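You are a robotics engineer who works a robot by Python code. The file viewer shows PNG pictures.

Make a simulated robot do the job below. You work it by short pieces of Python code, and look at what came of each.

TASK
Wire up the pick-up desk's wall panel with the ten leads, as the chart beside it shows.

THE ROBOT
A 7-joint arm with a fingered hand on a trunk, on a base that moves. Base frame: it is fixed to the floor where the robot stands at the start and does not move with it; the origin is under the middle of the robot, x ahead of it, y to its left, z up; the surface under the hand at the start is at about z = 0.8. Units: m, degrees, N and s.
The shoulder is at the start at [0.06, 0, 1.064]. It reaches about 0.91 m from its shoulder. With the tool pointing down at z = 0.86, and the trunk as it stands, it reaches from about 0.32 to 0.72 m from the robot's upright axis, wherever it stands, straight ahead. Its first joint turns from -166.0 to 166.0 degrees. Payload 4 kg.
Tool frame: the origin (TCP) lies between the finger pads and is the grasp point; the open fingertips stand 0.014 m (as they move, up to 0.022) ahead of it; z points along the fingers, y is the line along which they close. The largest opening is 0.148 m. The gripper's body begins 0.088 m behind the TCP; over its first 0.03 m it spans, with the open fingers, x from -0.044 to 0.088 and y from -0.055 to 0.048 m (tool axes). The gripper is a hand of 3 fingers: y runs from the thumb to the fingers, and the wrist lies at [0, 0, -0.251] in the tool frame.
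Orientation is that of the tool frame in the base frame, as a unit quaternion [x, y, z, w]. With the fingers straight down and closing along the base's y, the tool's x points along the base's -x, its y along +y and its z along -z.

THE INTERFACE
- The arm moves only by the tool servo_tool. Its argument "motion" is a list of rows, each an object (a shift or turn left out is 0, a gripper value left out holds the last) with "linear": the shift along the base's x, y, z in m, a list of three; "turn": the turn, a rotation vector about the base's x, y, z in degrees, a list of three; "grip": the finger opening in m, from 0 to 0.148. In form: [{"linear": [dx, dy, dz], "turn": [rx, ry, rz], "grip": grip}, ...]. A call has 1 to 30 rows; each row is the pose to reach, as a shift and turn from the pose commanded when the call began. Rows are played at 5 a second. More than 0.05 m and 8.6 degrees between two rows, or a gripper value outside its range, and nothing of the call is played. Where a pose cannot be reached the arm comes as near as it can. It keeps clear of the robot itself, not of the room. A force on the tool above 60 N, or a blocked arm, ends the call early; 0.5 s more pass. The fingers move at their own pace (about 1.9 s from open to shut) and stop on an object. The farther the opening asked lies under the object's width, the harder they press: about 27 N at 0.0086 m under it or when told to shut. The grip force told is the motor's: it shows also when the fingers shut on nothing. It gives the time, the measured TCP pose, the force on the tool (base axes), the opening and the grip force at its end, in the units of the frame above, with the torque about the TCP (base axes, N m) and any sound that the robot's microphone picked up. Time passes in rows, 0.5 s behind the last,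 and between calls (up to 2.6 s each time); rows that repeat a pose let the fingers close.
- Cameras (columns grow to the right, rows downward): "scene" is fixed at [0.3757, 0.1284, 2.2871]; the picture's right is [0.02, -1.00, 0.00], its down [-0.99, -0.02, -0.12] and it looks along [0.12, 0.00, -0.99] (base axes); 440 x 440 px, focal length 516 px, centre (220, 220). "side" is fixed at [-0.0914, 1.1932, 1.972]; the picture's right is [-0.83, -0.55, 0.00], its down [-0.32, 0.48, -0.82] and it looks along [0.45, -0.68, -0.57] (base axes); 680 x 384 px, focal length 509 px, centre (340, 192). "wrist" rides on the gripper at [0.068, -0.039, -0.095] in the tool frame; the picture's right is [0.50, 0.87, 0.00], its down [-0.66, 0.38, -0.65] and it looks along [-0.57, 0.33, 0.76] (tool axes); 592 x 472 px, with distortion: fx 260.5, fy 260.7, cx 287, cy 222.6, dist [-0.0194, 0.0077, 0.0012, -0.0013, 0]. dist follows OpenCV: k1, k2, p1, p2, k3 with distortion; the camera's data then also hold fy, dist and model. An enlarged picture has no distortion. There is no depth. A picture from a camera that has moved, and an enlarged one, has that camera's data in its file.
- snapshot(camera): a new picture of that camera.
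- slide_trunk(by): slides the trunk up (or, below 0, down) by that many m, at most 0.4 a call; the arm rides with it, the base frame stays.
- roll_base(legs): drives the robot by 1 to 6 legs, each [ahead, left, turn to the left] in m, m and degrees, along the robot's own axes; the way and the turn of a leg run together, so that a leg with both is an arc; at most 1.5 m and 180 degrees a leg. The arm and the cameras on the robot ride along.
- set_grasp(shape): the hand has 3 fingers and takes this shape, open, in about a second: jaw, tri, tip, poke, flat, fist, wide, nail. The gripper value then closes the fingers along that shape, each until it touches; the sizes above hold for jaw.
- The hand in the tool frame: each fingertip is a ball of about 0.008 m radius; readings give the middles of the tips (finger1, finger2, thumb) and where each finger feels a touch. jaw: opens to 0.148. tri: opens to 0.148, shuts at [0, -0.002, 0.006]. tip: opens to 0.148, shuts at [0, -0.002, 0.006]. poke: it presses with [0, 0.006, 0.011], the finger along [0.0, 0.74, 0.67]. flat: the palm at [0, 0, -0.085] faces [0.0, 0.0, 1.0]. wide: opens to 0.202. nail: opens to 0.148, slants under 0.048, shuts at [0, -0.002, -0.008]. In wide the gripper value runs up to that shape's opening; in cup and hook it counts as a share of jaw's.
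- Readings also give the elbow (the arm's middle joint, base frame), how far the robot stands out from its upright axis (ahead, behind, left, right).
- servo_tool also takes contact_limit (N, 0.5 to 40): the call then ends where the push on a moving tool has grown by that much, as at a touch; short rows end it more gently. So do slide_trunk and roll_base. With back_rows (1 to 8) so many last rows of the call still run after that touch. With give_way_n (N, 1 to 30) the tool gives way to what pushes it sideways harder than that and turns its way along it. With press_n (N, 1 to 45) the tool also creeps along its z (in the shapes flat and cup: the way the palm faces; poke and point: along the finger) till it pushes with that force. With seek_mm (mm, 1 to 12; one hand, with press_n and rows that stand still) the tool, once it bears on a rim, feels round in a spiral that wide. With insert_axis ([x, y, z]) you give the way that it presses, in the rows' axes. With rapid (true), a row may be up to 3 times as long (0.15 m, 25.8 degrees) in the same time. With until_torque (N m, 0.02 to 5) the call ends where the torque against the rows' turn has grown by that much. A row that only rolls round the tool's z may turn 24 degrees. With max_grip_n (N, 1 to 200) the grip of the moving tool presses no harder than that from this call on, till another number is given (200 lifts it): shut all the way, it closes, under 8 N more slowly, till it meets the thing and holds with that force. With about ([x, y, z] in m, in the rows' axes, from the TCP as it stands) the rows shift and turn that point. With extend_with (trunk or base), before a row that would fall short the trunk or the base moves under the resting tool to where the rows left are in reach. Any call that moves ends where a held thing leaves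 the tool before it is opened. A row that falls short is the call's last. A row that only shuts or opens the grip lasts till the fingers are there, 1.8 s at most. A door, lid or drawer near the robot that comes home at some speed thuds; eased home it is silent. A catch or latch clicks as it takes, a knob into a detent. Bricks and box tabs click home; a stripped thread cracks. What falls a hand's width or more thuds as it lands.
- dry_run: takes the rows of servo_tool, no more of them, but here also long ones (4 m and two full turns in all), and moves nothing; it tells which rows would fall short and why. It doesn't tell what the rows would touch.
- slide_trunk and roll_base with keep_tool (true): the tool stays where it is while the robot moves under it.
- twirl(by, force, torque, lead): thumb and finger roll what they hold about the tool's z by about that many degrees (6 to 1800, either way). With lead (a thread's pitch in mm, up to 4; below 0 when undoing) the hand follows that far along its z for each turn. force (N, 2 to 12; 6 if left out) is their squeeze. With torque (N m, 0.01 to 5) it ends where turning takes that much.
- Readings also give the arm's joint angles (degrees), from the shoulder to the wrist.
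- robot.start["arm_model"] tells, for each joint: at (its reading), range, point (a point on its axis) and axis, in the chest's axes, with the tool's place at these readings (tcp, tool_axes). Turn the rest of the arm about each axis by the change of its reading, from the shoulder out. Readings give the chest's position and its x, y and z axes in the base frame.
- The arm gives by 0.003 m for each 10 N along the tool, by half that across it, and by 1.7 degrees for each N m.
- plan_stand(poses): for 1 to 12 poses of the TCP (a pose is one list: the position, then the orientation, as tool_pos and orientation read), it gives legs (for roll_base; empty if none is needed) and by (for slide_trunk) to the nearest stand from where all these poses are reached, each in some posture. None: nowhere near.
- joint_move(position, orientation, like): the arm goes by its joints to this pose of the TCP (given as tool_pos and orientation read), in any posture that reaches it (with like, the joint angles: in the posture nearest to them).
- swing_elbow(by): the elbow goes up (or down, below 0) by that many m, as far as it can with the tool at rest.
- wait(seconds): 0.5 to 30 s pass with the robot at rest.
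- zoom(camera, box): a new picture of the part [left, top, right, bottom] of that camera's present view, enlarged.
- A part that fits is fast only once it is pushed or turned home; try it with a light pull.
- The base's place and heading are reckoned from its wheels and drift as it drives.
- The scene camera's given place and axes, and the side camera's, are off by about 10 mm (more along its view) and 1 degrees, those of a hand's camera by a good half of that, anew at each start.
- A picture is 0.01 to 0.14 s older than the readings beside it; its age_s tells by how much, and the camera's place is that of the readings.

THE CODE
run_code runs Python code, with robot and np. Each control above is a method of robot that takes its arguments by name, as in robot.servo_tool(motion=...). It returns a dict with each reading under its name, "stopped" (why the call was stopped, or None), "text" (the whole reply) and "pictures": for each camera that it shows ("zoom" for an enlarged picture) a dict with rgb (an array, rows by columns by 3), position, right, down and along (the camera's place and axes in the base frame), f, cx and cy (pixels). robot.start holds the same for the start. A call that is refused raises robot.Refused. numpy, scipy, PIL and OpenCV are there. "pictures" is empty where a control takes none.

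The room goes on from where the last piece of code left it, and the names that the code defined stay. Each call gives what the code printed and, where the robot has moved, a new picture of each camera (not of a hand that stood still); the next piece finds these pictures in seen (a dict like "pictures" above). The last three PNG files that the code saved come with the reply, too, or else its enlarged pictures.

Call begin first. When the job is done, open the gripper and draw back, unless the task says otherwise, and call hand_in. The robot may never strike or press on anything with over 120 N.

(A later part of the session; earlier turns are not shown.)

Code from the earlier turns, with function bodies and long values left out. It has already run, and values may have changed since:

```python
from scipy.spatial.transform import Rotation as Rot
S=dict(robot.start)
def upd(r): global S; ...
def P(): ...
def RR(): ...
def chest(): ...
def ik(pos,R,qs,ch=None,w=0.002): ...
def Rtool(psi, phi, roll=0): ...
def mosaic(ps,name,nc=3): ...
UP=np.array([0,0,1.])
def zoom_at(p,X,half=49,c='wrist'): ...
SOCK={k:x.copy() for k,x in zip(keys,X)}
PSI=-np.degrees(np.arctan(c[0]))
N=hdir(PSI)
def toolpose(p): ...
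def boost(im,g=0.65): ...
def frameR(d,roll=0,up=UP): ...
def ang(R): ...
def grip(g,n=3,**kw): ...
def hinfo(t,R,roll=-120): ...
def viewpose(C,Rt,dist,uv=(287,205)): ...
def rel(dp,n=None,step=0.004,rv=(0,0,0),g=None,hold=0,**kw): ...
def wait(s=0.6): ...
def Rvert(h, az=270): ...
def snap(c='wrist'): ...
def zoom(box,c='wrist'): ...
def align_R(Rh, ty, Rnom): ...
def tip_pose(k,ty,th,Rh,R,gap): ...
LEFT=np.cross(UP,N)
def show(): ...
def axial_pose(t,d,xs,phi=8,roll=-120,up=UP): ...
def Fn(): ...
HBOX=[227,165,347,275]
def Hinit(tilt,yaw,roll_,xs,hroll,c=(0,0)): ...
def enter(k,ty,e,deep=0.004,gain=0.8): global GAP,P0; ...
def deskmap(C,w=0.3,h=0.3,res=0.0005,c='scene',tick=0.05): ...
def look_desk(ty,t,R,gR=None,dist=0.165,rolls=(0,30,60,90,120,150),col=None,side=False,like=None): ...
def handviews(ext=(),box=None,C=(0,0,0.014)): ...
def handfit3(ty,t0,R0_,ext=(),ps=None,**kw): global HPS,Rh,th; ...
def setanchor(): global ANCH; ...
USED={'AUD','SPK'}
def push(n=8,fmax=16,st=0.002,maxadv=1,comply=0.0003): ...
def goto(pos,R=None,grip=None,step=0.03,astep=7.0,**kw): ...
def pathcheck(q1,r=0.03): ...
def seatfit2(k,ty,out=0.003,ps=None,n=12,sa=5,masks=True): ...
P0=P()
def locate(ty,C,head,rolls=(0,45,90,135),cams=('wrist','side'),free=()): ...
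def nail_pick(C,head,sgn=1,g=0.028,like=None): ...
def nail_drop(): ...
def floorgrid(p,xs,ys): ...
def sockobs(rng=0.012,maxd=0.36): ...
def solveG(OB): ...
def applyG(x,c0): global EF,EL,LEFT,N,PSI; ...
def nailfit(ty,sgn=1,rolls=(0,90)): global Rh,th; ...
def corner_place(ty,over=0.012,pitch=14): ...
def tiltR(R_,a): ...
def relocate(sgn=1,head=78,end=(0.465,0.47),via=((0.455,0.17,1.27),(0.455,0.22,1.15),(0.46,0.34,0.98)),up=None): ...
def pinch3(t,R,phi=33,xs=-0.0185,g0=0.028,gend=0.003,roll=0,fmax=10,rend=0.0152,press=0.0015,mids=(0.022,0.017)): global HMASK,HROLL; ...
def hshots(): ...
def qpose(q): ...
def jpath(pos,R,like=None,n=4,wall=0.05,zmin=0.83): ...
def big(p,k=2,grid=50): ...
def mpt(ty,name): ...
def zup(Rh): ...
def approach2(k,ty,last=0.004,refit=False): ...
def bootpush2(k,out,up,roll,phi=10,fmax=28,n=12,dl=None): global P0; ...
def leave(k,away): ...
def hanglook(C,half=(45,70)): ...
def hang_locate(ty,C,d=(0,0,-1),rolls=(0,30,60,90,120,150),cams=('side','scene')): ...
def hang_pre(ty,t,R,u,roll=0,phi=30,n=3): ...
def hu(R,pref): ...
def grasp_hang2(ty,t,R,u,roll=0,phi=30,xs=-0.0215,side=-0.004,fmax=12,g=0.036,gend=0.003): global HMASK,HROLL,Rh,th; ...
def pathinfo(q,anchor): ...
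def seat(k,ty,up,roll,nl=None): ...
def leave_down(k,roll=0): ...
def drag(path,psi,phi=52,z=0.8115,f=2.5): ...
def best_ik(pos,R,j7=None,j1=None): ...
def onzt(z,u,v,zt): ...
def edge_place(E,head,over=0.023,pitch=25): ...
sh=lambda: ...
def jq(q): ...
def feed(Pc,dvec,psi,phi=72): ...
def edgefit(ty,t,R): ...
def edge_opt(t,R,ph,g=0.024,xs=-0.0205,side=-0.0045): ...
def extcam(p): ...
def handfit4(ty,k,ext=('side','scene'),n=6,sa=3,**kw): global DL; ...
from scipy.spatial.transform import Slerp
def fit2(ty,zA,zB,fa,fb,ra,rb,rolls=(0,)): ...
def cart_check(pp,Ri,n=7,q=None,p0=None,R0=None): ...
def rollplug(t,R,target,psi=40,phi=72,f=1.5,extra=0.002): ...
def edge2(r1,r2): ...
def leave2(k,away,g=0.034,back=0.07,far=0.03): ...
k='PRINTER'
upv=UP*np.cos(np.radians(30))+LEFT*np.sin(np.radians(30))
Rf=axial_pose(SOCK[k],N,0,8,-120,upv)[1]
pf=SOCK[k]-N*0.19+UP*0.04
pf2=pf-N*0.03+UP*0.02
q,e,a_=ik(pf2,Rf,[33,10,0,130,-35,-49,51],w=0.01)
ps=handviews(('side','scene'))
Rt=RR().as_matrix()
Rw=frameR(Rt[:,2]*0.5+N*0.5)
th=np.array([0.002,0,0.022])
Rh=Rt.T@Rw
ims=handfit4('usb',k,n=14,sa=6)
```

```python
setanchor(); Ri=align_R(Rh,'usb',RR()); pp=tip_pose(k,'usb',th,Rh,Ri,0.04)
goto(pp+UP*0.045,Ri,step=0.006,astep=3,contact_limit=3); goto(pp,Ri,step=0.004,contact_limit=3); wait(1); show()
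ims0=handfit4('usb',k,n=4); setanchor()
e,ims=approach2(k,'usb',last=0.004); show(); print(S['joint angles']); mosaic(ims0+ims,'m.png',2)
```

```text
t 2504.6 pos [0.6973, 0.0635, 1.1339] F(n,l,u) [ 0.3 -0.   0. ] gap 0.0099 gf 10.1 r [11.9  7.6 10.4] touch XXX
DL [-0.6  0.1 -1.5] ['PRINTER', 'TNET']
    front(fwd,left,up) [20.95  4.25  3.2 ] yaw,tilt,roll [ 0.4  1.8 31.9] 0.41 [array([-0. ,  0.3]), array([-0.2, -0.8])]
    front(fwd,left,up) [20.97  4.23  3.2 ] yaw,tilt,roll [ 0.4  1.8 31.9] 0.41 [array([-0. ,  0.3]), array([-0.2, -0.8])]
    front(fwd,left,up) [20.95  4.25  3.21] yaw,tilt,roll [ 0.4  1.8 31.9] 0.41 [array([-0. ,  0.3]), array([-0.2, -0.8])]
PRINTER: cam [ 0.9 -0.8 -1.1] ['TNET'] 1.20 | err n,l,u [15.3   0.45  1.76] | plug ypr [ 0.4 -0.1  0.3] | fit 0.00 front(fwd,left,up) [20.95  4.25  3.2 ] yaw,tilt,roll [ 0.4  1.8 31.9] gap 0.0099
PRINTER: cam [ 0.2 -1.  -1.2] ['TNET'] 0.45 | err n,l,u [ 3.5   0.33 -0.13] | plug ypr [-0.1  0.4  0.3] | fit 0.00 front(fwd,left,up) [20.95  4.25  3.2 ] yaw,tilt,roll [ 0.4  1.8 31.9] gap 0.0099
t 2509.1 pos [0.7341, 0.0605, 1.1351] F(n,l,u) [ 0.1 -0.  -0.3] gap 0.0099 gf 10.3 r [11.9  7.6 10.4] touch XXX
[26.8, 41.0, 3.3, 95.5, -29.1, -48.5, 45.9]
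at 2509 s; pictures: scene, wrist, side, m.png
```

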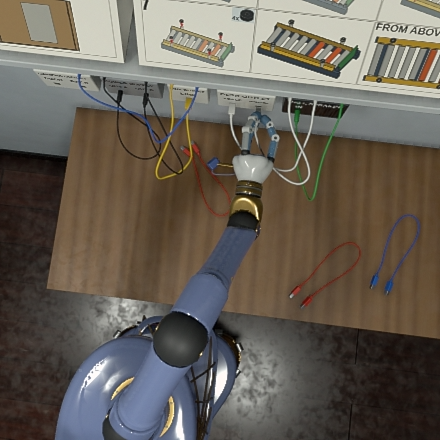

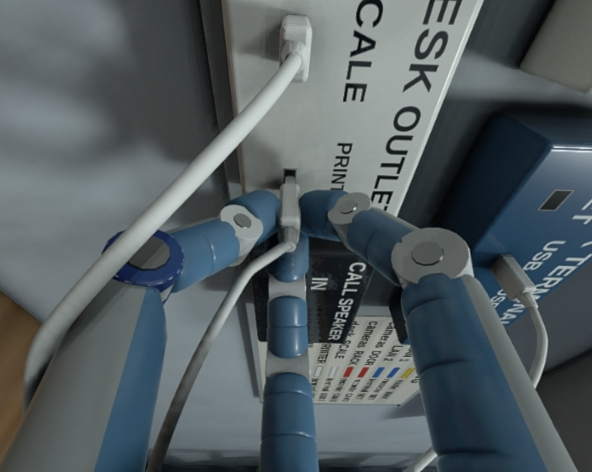

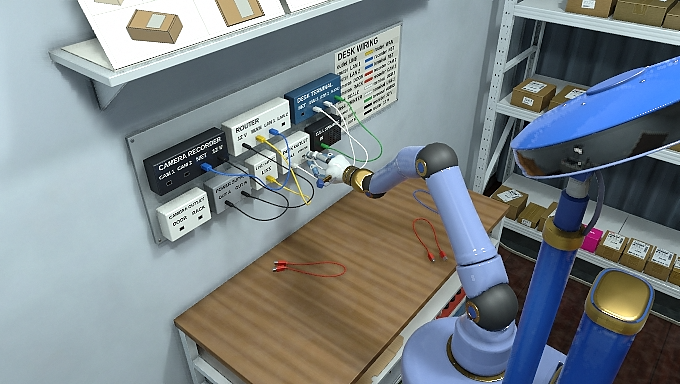

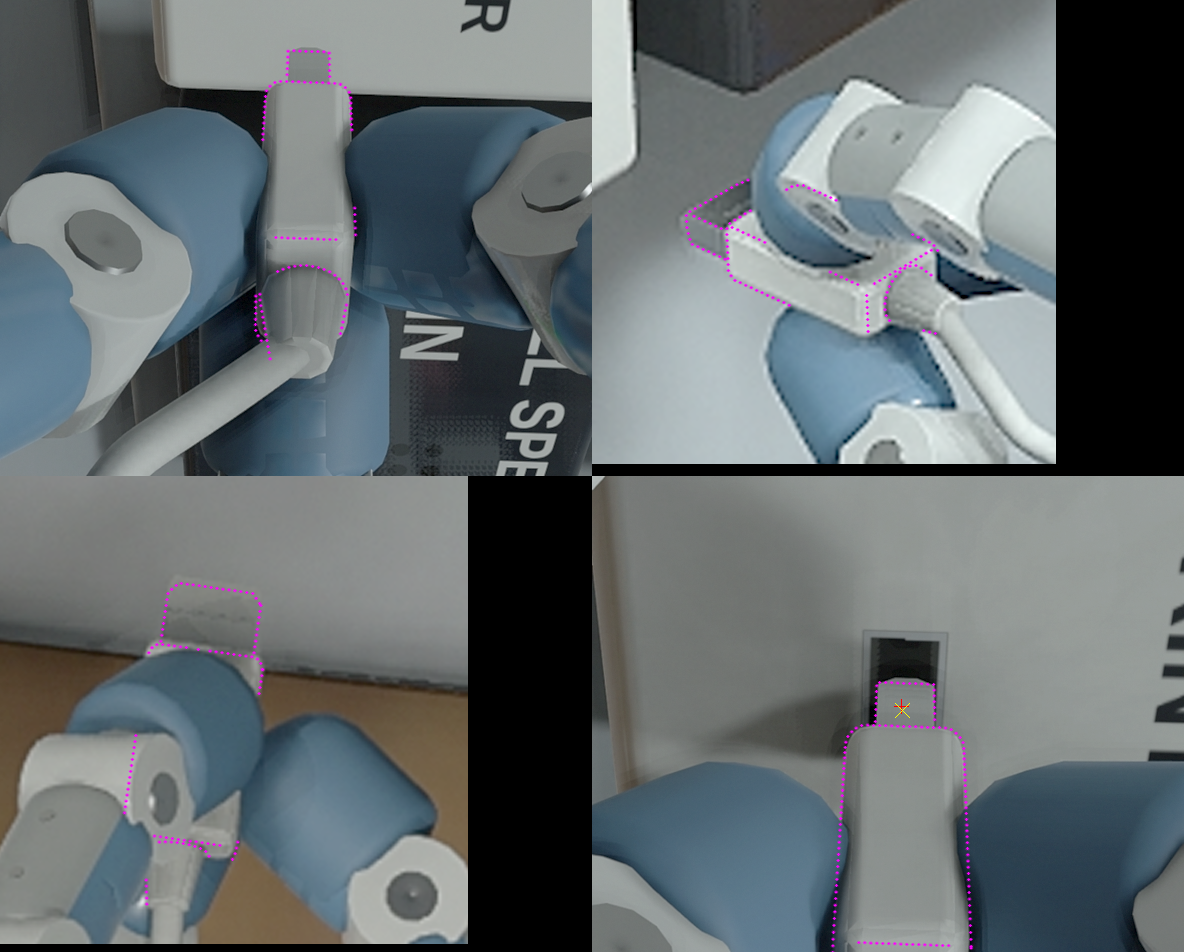

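```python
ok=enter(k,'usb',e,deep=0.003,gain=0.5); z0=boost(zoom(HBOX)['rgb'])
if ok or (P()-P0)@N>0.0012: got=push(7,fmax=14,st=0.002,maxadv=0.0115); print(got); show()
mosaic([z0,boost(zoom(HBOX)['rgb'])],'m.png',2)
```

```text
t 2512.2 pos [0.7388, 0.0606, 1.1353] F(n,l,u) [-2.5 -0.3 -0.4] gap 0.0099 gf 10.1 r [11.9  7.6 10.4] touch XXX
adv 1.1 
    adv 3.8 [-4.7  0.2 -0.6] gap 0.0099  
    adv 4.8 [-6.8 -0.  -0.9] gap 0.01  
    adv 4.4 [-8.6  0.1 -0.2] gap 0.0102  
    adv 6.0 [-9.5 -0.7 -0.3] gap 0.0101  
    adv 8.0 [-11.6  -0.4  -0.1] gap 0.0104  
    adv 10.9 [-9.  -1.3  0.4] gap 0.0104 SNAP 
    adv 13.2 [-10.9  -0.6  -0.3] gap 0.0104  
True
t 2520.6 pos [0.7505, 0.0569, 1.1341] F(n,l,u) [-10.9  -0.6  -0.3] gap 0.0104 gf 9.9 r [12.1  6.6 10. ] touch XXX
at 2521 s; pictures: scene, wrist, side, m.png
```

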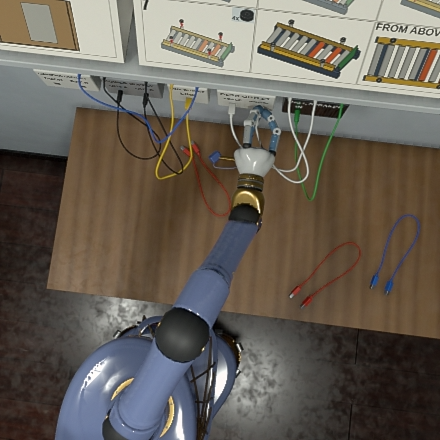

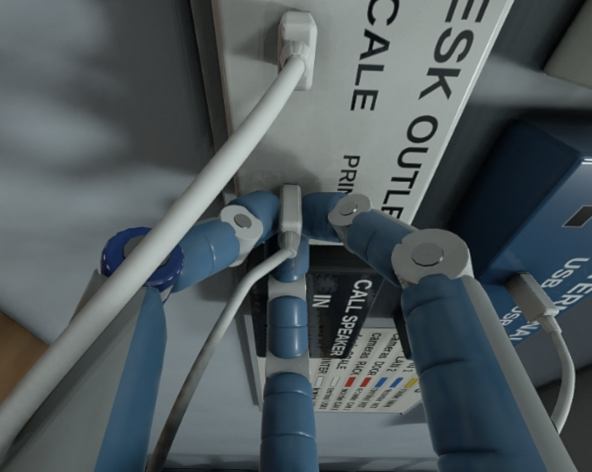

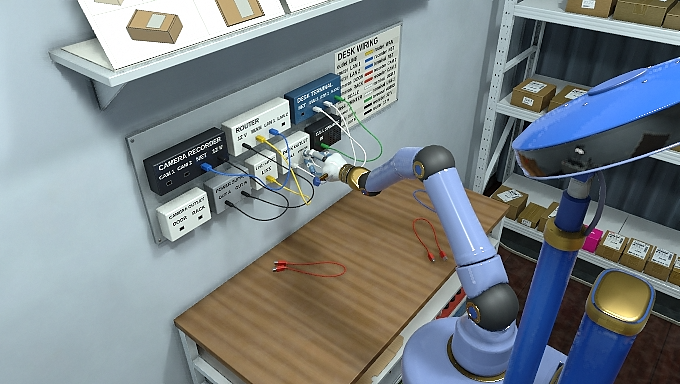

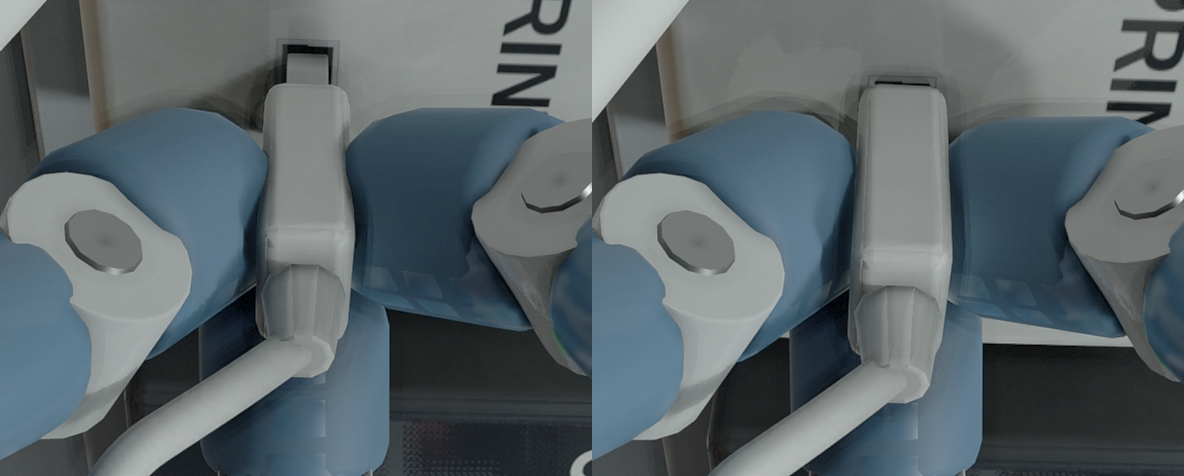

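```python
rel(-N*0.004,step=0.001,hold=1); grip(0.032,4,max_grip_n=200); show()
rel(-N*0.018+upv*0.002,step=0.003,contact_limit=3); wait(0.8); show()
t,R,ims=seatfit2(k,'usb',out=0.001); mosaic(ims,'m.png',2)
```

```text
t 2523.3 pos [0.7507, 0.058, 1.1345] F(n,l,u) [-0.8 -0.   0. ] gap 0.0331 gf 0.0 r [24.7 23.7 24.3] touch ---
t 2526.0 pos [0.7332, 0.0608, 1.1355] F(n,l,u) [ 0.1 -0.2  0.1] gap 0.0331 gf 0.1 r [24.7 23.7 24.3] touch ---
cam [ 0.2 -1.5 -1. ] ['TNET'] 0.14
PRINTER: out 0.5 mm, ypr [-1.  -0.1  1.5], score 0.37 [array([-0.8,  0.1]), array([-0., -0.])]
PRINTER: out 0.5 mm, ypr [-1.  -0.1  1.5], score 0.37 [array([-0.8,  0.1]), array([ 0., -0.])]
at 2526 s; pictures: scene, wrist, side, m.png
```

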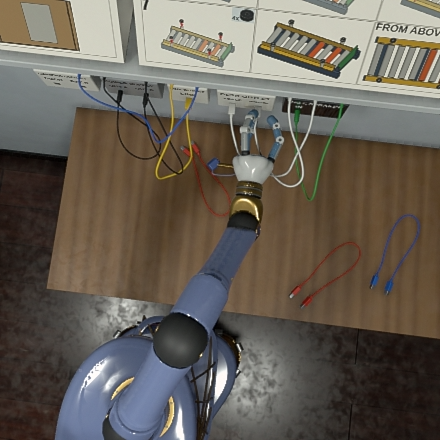

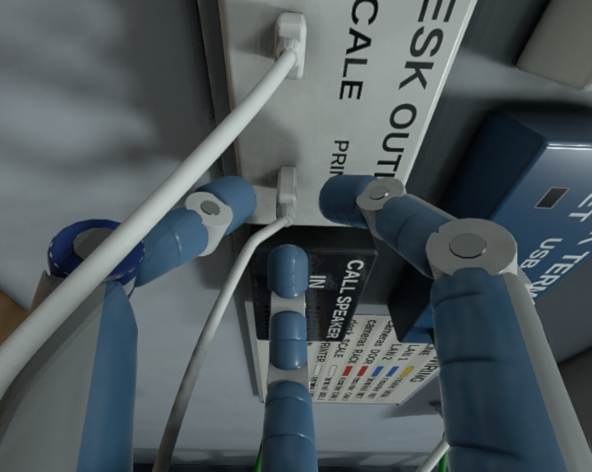

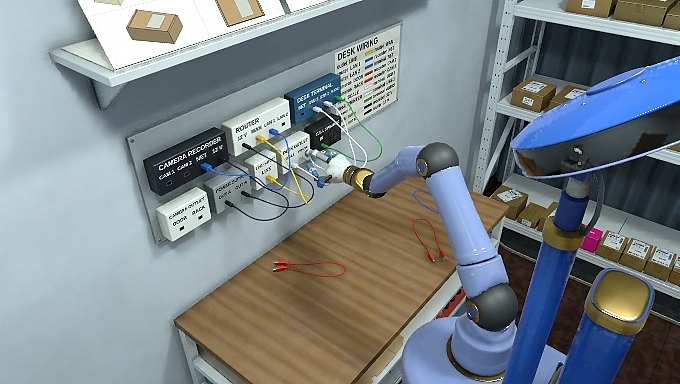

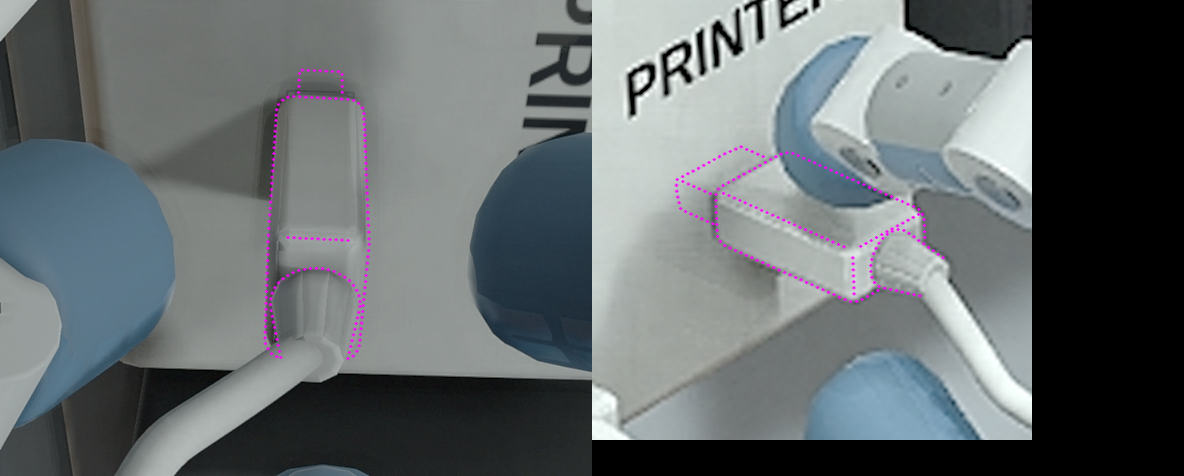

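```python
USED.add('PRINTER'); aw=UP*0.96+LEFT*0.27
rel(-N*0.012+aw*0.03,step=0.004,contact_limit=3); show()
if not S['stopped']: rel(-N*0.05+aw*0.025,step=0.006,contact_limit=3); show()
if not S['stopped']: rel(-N*0.09+aw*0.02,step=0.012,contact_limit=3); wait(1); show()
c=zoom_at(snap('side'),SOCK['PRINTER']-N*0.04+UP*0.06,70,'side'); im=deskmap(np.array([0.42,-0.33]),0.3,0.3,0.0006); mosaic([c,im],'m.png',2)
```

```text
t 2528.2 pos [0.7215, 0.0699, 1.1644] F(n,l,u) [ 0.3  0.  -0.6] gap 0.0331 gf 0.0 r [24.7 23.7 24.3] touch ---
t 2530.8 pos [0.6725, 0.0842, 1.1883] F(n,l,u) [ 0.6 -0.1 -0.7] gap 0.0331 gf 0.0 r [24.7 23.7 24.3] touch ---
t 2536.0 pos [0.5862, 0.1021, 1.2069] F(n,l,u) [ 0.2 -0.1  0. ] gap 0.0331 gf 0.0 r [24.7 23.7 24.3] touch ---
at 2536 s; pictures: scene, wrist, side, m.png
```

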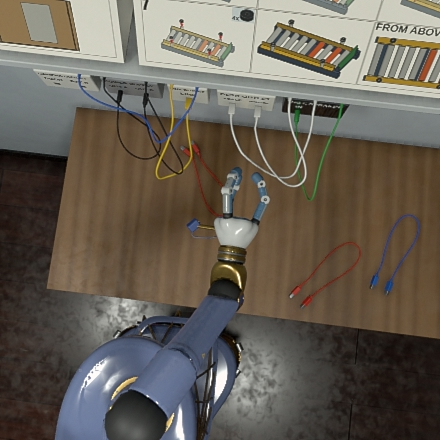

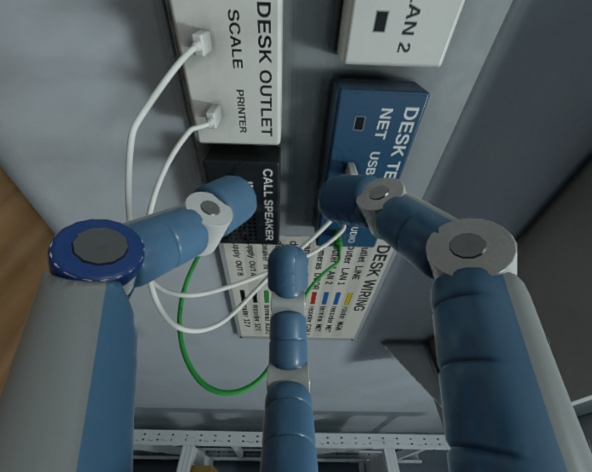

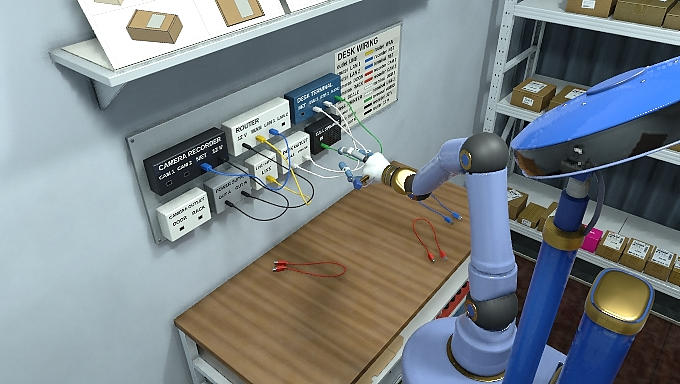

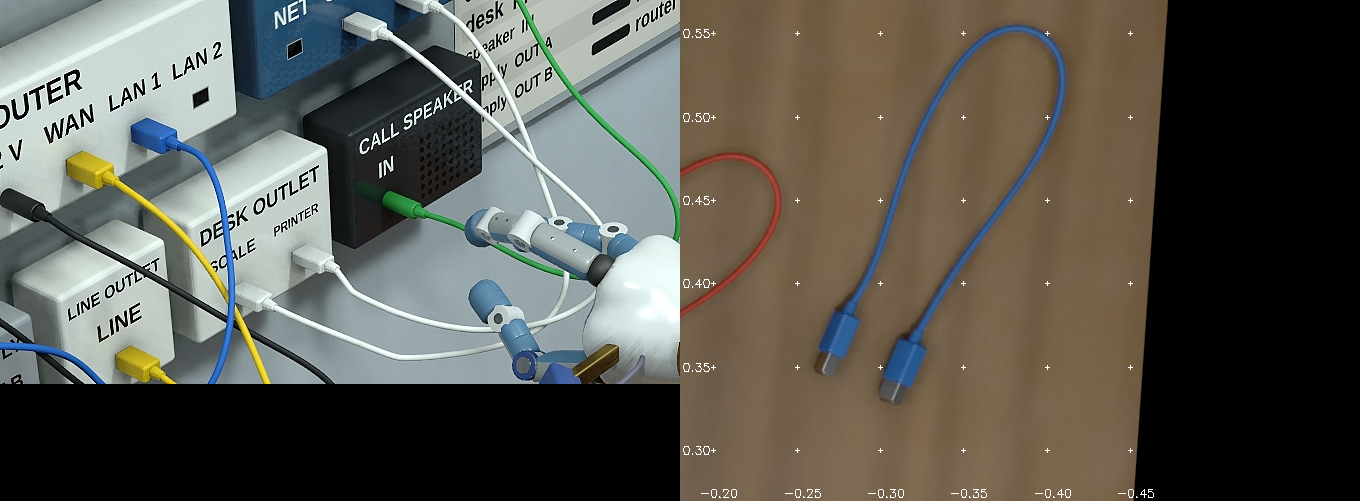

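```python
BLUE=False; goto(P()-N*0.06,RR(),step=0.02); grip(0.06,2); upd(robot.slide_trunk(by=float(1.11-chest()[0][2])))
im=deskmap(np.array([0.36,-0.09]),0.2,0.2,0.0004)
C=np.array([0.345,-0.058,0.807]); head=140
for sgn in (1,-1):
    Rv=Rvert(head+90*sgn,270); q,e,a_=best_ik(C+UP*0.09,Rv); print(sgn,q.round(0),pathcheck(q),pathinfo(q,C)[1])
mosaic([im],'m.png',1)
```

```text
1 [  50.   40.    1.   94.   -1.   46. -105.] (0.215, 0.882) [[0.52, 0.11, 1.2], [0.52, 0.02, 1.14], [0.5, -0.05, 1.08], [0.46, -0.09, 1.02], [0.41, -0.1, 0.96], [0.37, -0.09, 0.92], [0.35, -0.06, 0.9]]
-1 [50. 40.  1. 94. -1. 46. 76.] (0.216, 0.882) [[0.52, 0.11, 1.2], [0.52, 0.02, 1.14], [0.5, -0.05, 1.08], [0.46, -0.09, 1.02], [0.41, -0.1, 0.96], [0.37, -0.09, 0.92], [0.35, -0.06, 0.9]]
at 2539 s; pictures: scene, wrist, side, m.png
```

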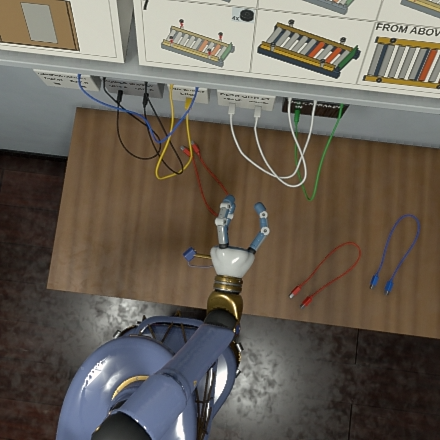

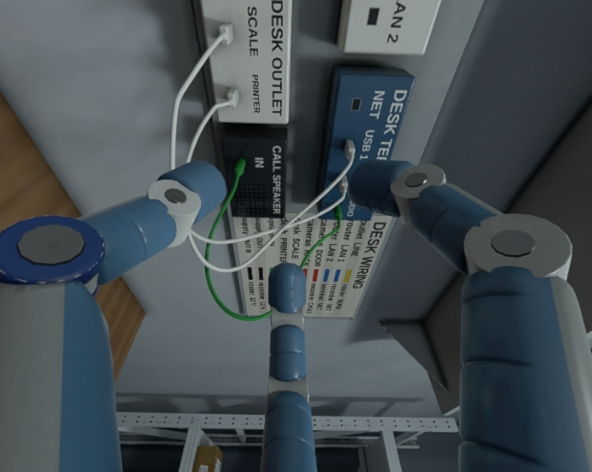

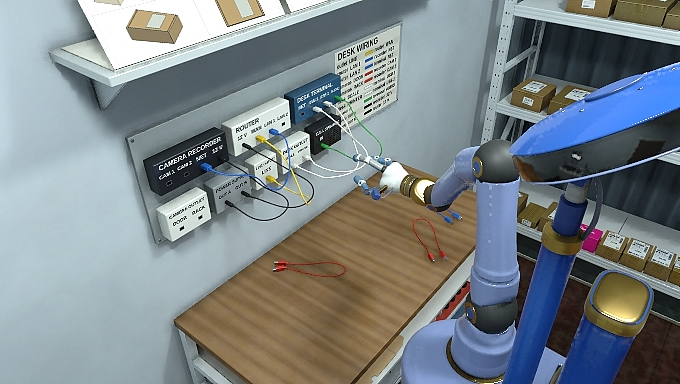

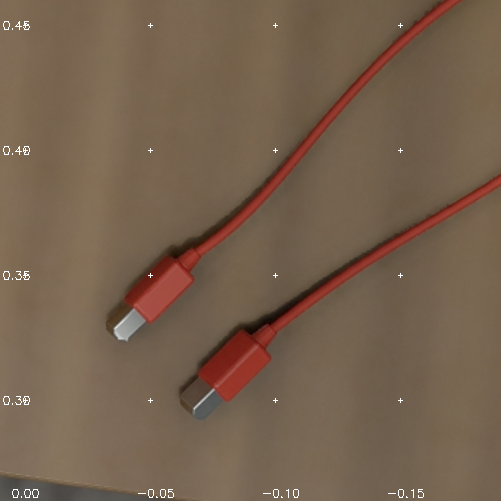

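```python
C=np.array([0.345,-0.054,0.807]); head=137; sgn=1
Rv=Rvert(head+90*sgn,270); jpath(C+UP*0.08,Rv,n=4); wait(0.5)
t,R,ims,ps=locate('rj',C,head,rolls=(90,60,120),cams=('wrist',)); mosaic(ims,'m.png',2)
```

```text
jpath [49.8, 40.1, 1.6, 95.3, -1.6, 44.4, -100.6] 0.216 0.872
located [ 0.3372 -0.0448  0.8083] [134.8   0.2  74.9] [(0.91, 74), (0.9, 74), (0.9, 74), (0.9, 74), (0.89, 75)] {}
at 2545 s; pictures: scene, wrist, side, m.png
```

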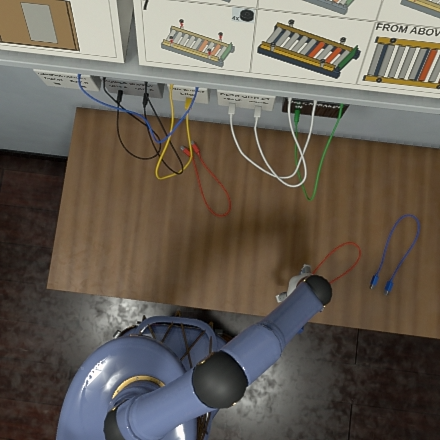

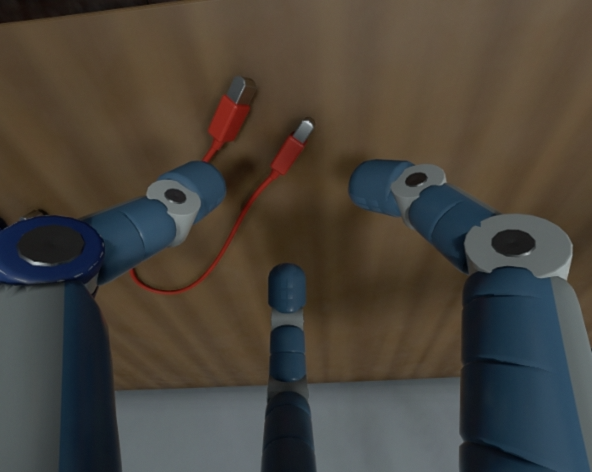

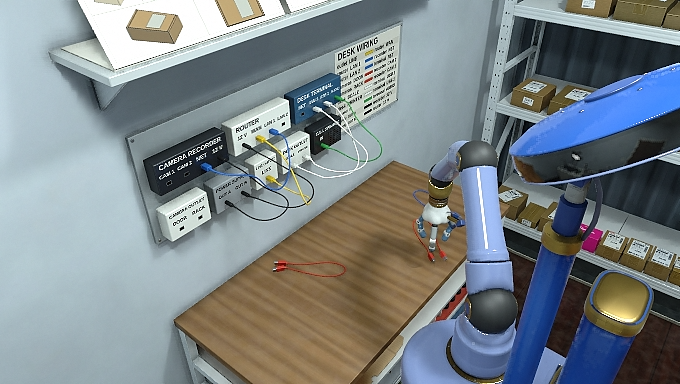

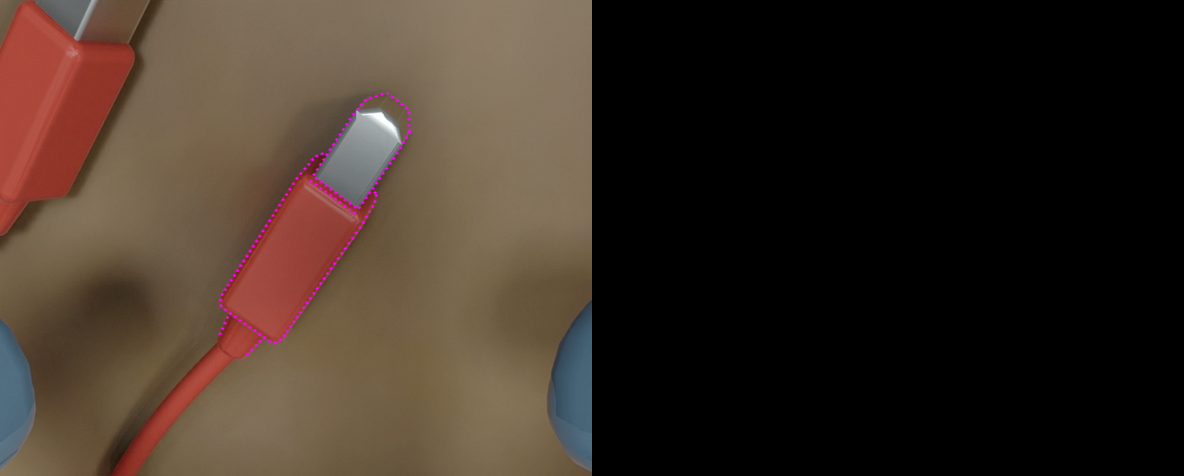

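```python
C=t-R[:,0]*0.0125; head=ang(R)[0]
ims=nail_pick(C,head,sgn,g=0.023); mosaic(ims,'m.png',2)
assert S['finger_gap']>0.013
goto(np.array([0.41,-0.07,0.95]),RR(),step=0.01)
goto(np.array([0.42,-0.02,1.15]),tiltR(Rvert(110+90*sgn,270),8),step=0.012,astep=4)
goto(np.array([0.42,0.06,1.29]),tiltR(Rvert(85+90*sgn,270),15),step=0.01,astep=4); wait(2); show(); print(S['joint angles'])
```

```text
STOPPED stopped in row 6: the force on the tool changed by as much a
t 2551.4 pos [0.3489, -0.053, 0.8068] F(n,l,u) [0.  0.  1.6] gap 0.0235 gf 0.0 r [19.8 19.7 20.4] touch --X
  stopped: stopped in row 6: the force on the tool changed by as much as was aske
t 2553.9 pos [0.3489, -0.0519, 0.8041] F(n,l,u) [0.7 0.7 3. ] gap 0.0174 gf 5.3 r [14.5 14.9 15.9] touch XXX
t 2555.6 pos [0.348, -0.053, 0.828] F(n,l,u) [-0.5 -0.2 -0.2] gap 0.0179 gf 3.8 r [15.9 14.9 16.4] touch XXX
t 2568.6 pos [0.4208, 0.0593, 1.2892] F(n,l,u) [ 0.1 -0.  -0.3] gap 0.0179 gf 3.2 r [15.9 14.9 16.4] touch XXX
[36.6, 11.8, -1.4, 66.5, 9.3, 89.8, -38.1]
at 2569 s; pictures: scene, wrist, side, m.png
```

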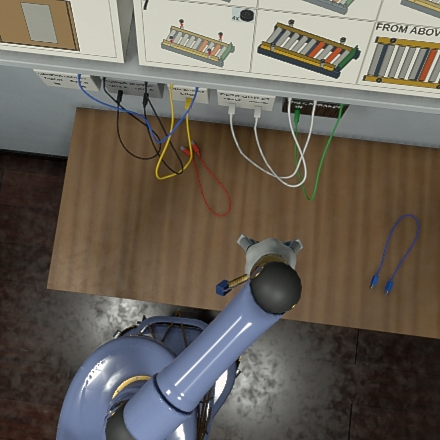

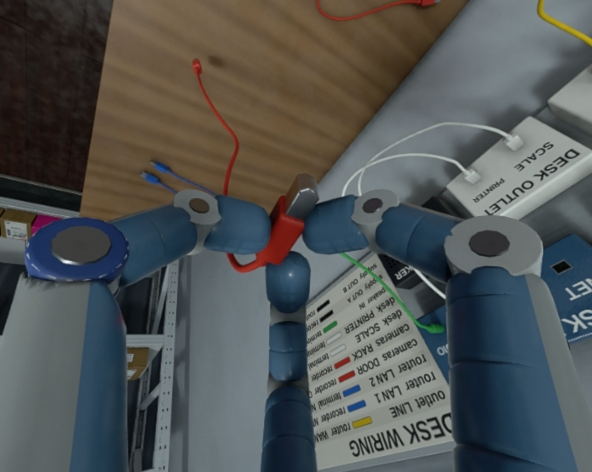

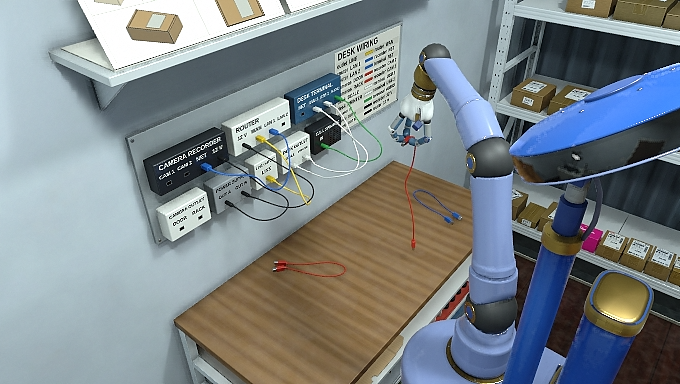

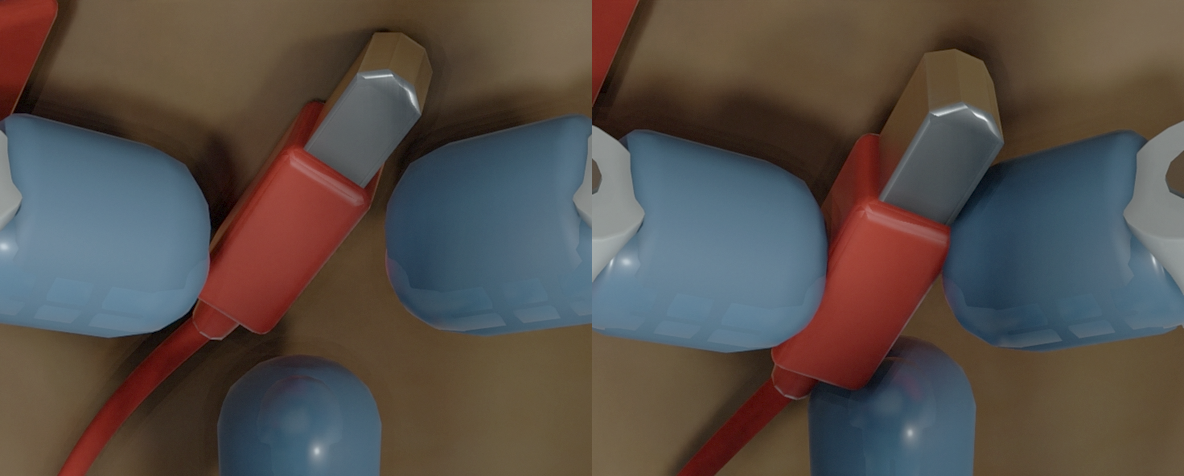

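```python
def laydown(sgn,hend=66,end=(0.53,0.51),z=0.799):
    goto(np.array([0.41,0.13,1.29]),tiltR(Rvert(hend+90*sgn-(0 if sgn>0 else 35),270),15),step=0.007,astep=4); wait(1.5)
    goto(np.array([0.425,0.21,1.23]),tiltR(Rvert(hend+90*sgn-(0 if sgn>0 else 25),270),15),step=0.007)
    goto(np.array([0.45,0.29,1.12]),tiltR(Rvert(hend+90*sgn-(0 if sgn>0 else 12),270),8),step=0.012)
    Rs=Rvert(hend+90*sgn,270)
    goto(np.array([0.485,0.39,0.98]),Rs,step=0.012); goto(np.r_[end,0.828],Rs,step=0.012); wait(0.5); show()
    p_=P(); goto(np.r_[p_[:2],z],None,step=0.002,contact_limit=1.5); wait(8); show()
    for g in (0.021,0.026,0.034): grip(g,3,max_grip_n=200)
    rel(UP*0.012,step=0.004); rel(UP*0.075,step=0.02); upd(robot.set_grasp(shape='jaw')); grip(0.06,2); wait(1)
laydown(sgn,z=0.803)
t,R,ims,ps=locate('rj',np.array([0.53,0.51]),66,rolls=(90,45,135,0),cams=('wrist','side')); mosaic(ims,'m.png',2)
```

```text
t 2587.5 pos [0.5302, 0.511, 0.8289] F(n,l,u) [-0.2  0.6 -0.6] gap 0.0174 gf 3.7 r [16.3 14.9 16. ] touch XXX
STOPPED stopped in row 13: the force on the tool changed by as much 
t 2598.7 pos [0.5311, 0.5105, 0.8044] F(n,l,u) [ 0.  -0.   0.4] gap 0.0179 gf 3.9 r [16.3 16.5 16. ] touch XXX
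located [0.5265 0.5283 0.809 ] [72.1  0.8 46.5] [(0.58, 46), (0.31, 146), (0.3, 64), (0.29, 111), (0.19, 72)] {}
at 2608 s; pictures: scene, wrist, side, m.png
```

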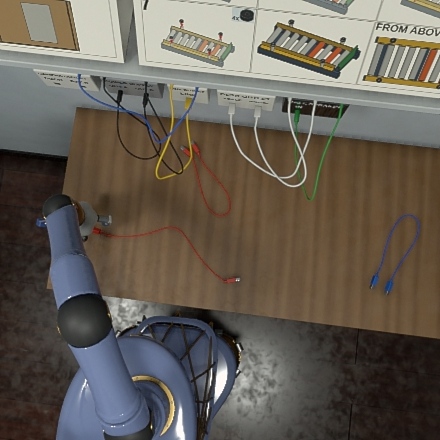

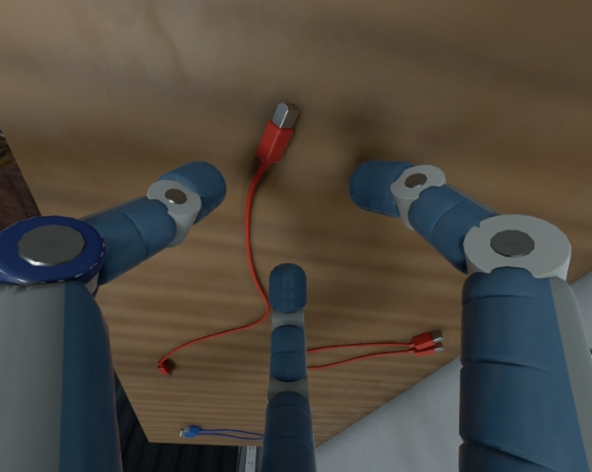

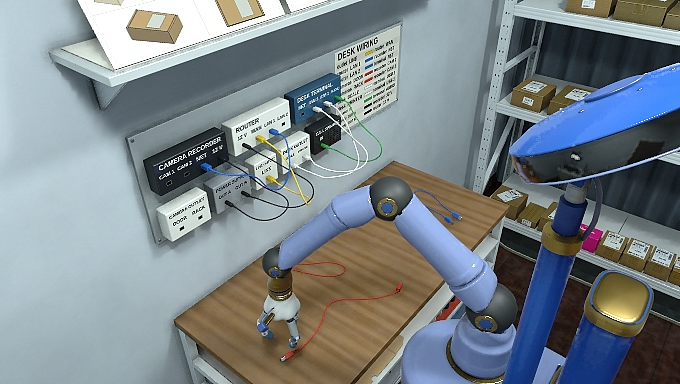

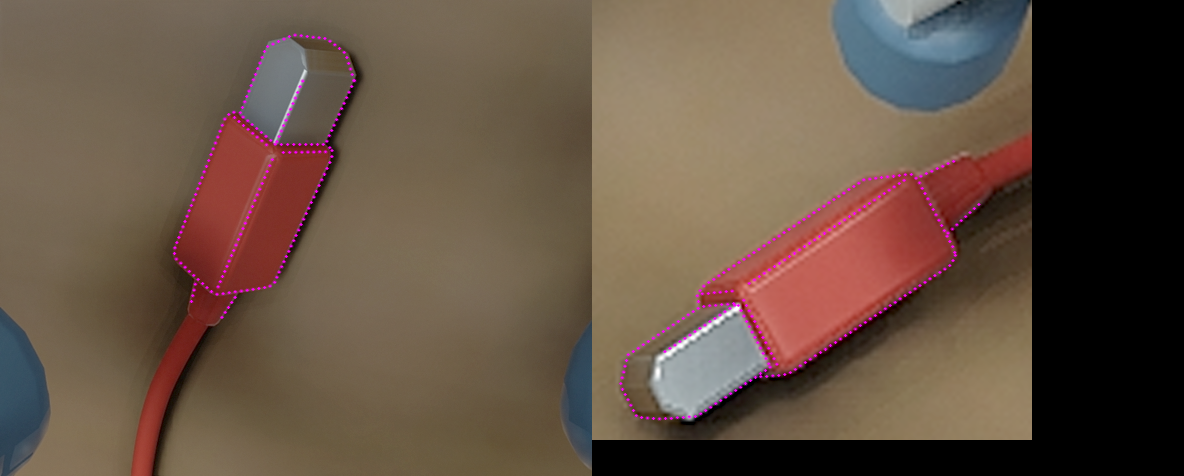

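```python
gR=Rtool(ang(R)[0],33,0); vp=viewpose(t-R[:,0]*0.012,gR,0.165); rel(UP*0.05,step=0.02); jpath(vp+UP*0.08,gR,n=3)
t,R,ims0,z=look_desk('rj',t,R,gR,rolls=(46,),side=True)
gp,gR=pinch3(t,R,phi=33,xs=-0.0185,g0=0.036,gend=0.004,roll=0,fmax=10,rend=0.0185,press=0.001,mids=(0.029,0.023))
im0=boost(zoom(HBOX)['rgb'])
tp,Rt=toolpose(snap()); th,Rh=Rt.T@(t-tp),Rt.T@R; print(hinfo(th,Rh,0))
rel(UP*0.012,step=0.003); wait(1.5); show(); ims=handfit3('rj',th,Rh,ext=('side','scene'),n=4,rolls=(0,-42,42)); mosaic(ims0+[im0]+ims,'m.png',3)
```

```text
jpath [8.2, 40.8, 4.0, 114.6, 78.9, 55.6, 30.1] 0.216 0.889
desk fit [0.5272 0.5279 0.8092] [72.  -0.1 47.3] [(0.63, 47)]
STOPPED stopped in row 7: the force on the tool changed by as much a
t 2619.6 pos [0.5208, 0.5094, 0.8213] F(n,l,u) [ 0.4 -0.7  1.9] gap 0.035 gf 0.1 r [25.2 25.  26.3] touch XX-
  stopped: stopped in row 7: the force on the tool changed by as much as was aske
  desk vs plan -1.5
t 2622.4 pos [0.5215, 0.5119, 0.8184] F(n,l,u) [0.4 0.  5.6] gap 0.0216 gf 0.1 r [18.3 18.1 18.8] touch XX-
t 2624.2 pos [0.521, 0.5105, 0.816] F(n,l,u) [0.2 0.8 1.3] gap 0.0105 gf 9.9 r [13.3 11.6  8.8] touch XXX
front(fwd,left,up) [19.27  2.13  5.68] yaw,tilt,roll [ 0.1 33.  47.5]
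t 2627.0 pos [0.5207, 0.5102, 0.8273] F(n,l,u) [ 0.1 -0.1  0. ] gap 0.0108 gf 10.2 r [13.3 12.2  9.1] touch XXX
    front(fwd,left,up) [19.92  4.94  4.07] yaw,tilt,roll [ 5.6 34.6 83.1] 0.43 [array([2.6, 1.1]), array([ 0.5, -2.3])]
    front(fwd,left,up) [21.    1.87  2.48] yaw,tilt,roll [-1.5 25.3 86.7] 0.38 [array([0.5, 0.7]), array([0.1, 0.1])]
    front(fwd,left,up) [19.13  1.67  3.72] yaw,tilt,roll [ 1.7 29.1 84.6] 0.36 [array([ 1.2, -1.3]), array([-0.5,  1.7])]
at 2627 s; pictures: scene, wrist, side, m.png
```

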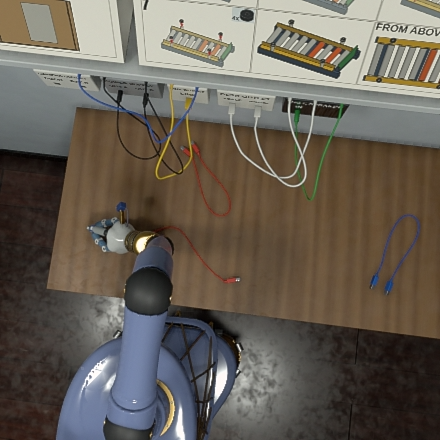

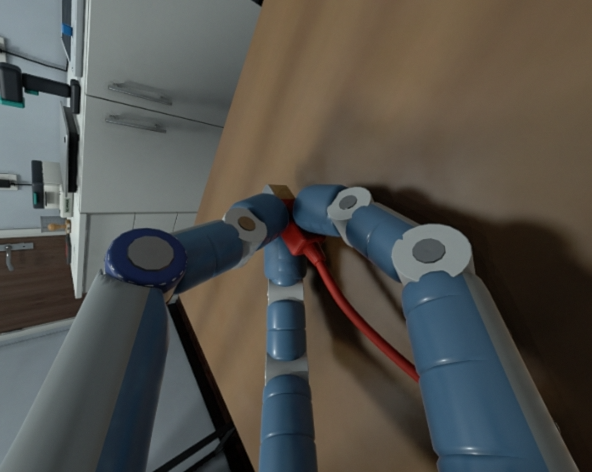

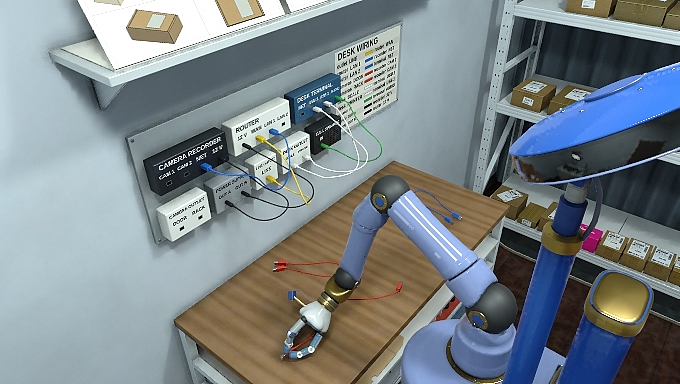

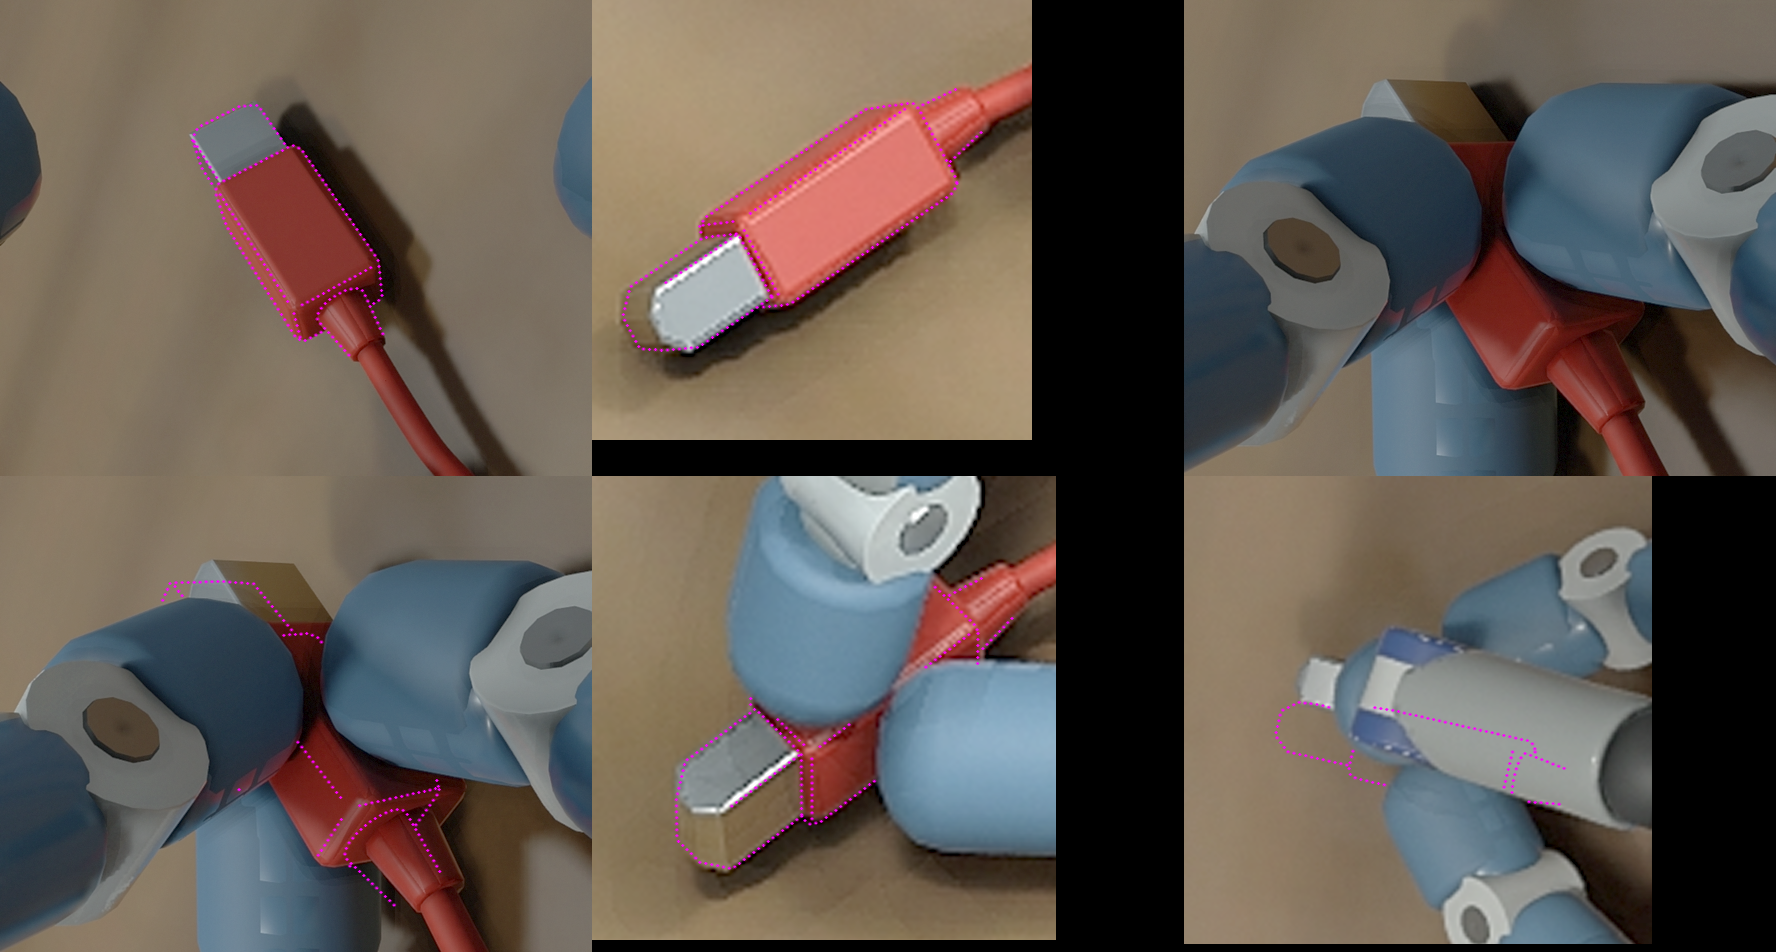

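```python
t0,R0_=Hinit(28,0,86,-0.0178,0,c=(0.0012,-0.0055)); print(hinfo(t0,R0_,0))
ims=handfit3('rj',t0,R0_,ps=HPS,n=8,sa=4); mosaic(ims,'m.png',3); setanchor(); k='CAM1'
goto(P()+UP*0.12,RR(),step=0.012)
Ri=align_R(Rh,'rj',axial_pose(SOCK[k],N,0,28,0,LEFT)[1]); sl=Slerp([0,1],Rot.concatenate([RR(),Ri]))
goto(np.array([0.55,0.47,1.27]),sl(0.35),step=0.012,astep=4); wait(1); show()
upd(robot.roll_base(legs=[[0,0.09,0]])); wait(2); show(); print(S['robot x, y, heading'],S['joint angles'],chest()[0])
pp=tip_pose(k,'rj',th,Rh,Ri,0.12); q=cart_check(pp,Ri,5); print(best_ik(pp,Ri),best_ik(tip_pose(k,'rj',th,Rh,Ri,-0.018),Ri))
```

```text
front(fwd,left,up) [20.72  1.2   2.86] yaw,tilt,roll [ 0. 28. 86.]
    front(fwd,left,up) [19.76  0.88  1.77] yaw,tilt,roll [ 1.7 30.4 85.4] 0.47 [array([ 1.3, -1. ]), array([0.6, 1.5])]
    front(fwd,left,up) [19.73  0.86  1.79] yaw,tilt,roll [ 1.7 30.4 85.5] 0.47 [array([ 1.3, -1. ]), array([0.6, 1.5])]
    front(fwd,left,up) [19.76  0.88  1.77] yaw,tilt,roll [ 1.7 30.4 85.4] 0.47 [array([ 1.3, -0.9]), array([0.6, 1.5])]
t 2636.6 pos [0.5531, 0.4701, 1.2715] F(n,l,u) [-0.1 -0.  -0.3] gap 0.0103 gf 9.7 r [11.8 12.2  9.1] touch XXX
t 2640.1 pos [0.5612, 0.5589, 1.272] F(n,l,u) [-0.  -0.1 -0.1] gap 0.0118 gf 9.5 r [11.8 12.7  9.1] touch XXX
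[0.0105, 0.4505, -6.4] [0.5, -6.8, 12.1, 104.8, 25.8, 37.3, 107.4] [0.009  0.4499 1.1086]
[  0.  -7.  12. 105.  26.  37. 108.] 0.0 w [0.39 0.48 1.44] c [0.55 0.52 1.39]
[  5.  -4.  27. 105. -21.  28. 150.] 0.0 w [0.39 0.55 1.42] c [0.56 0.55 1.39]
[-105.   18.  -86.  103.  -36.   25.  171.] 0.0 w [0.4  0.61 1.39] c [0.58 0.59 1.39]
[-94.  44. -88.  97. -23.  23. 171.] 0.0 w [0.44 0.67 1.34] c [0.6  0.62 1.37]
[-85.  68. -95.  87. -10.  28. 171.] 0.0 w [0.49 0.72 1.28] c [0.63 0.65 1.35]
(array([-39.7122,  28.2434,  -0.5322,  86.9548,  82.5299, -72.6381,  30.1899]), np.float64(9.576755655623986e-06), np.float64(0.005890110716689975)) (array([-29.6669,  51.2737,   2.9163,  46.5349,  84.5441, -63.8816,  12.2768]), np.float64(2.6356955984622898e-05), np.float64(0.011442532862864388))
at 2640 s; pictures: scene, wrist, side, m.png
```

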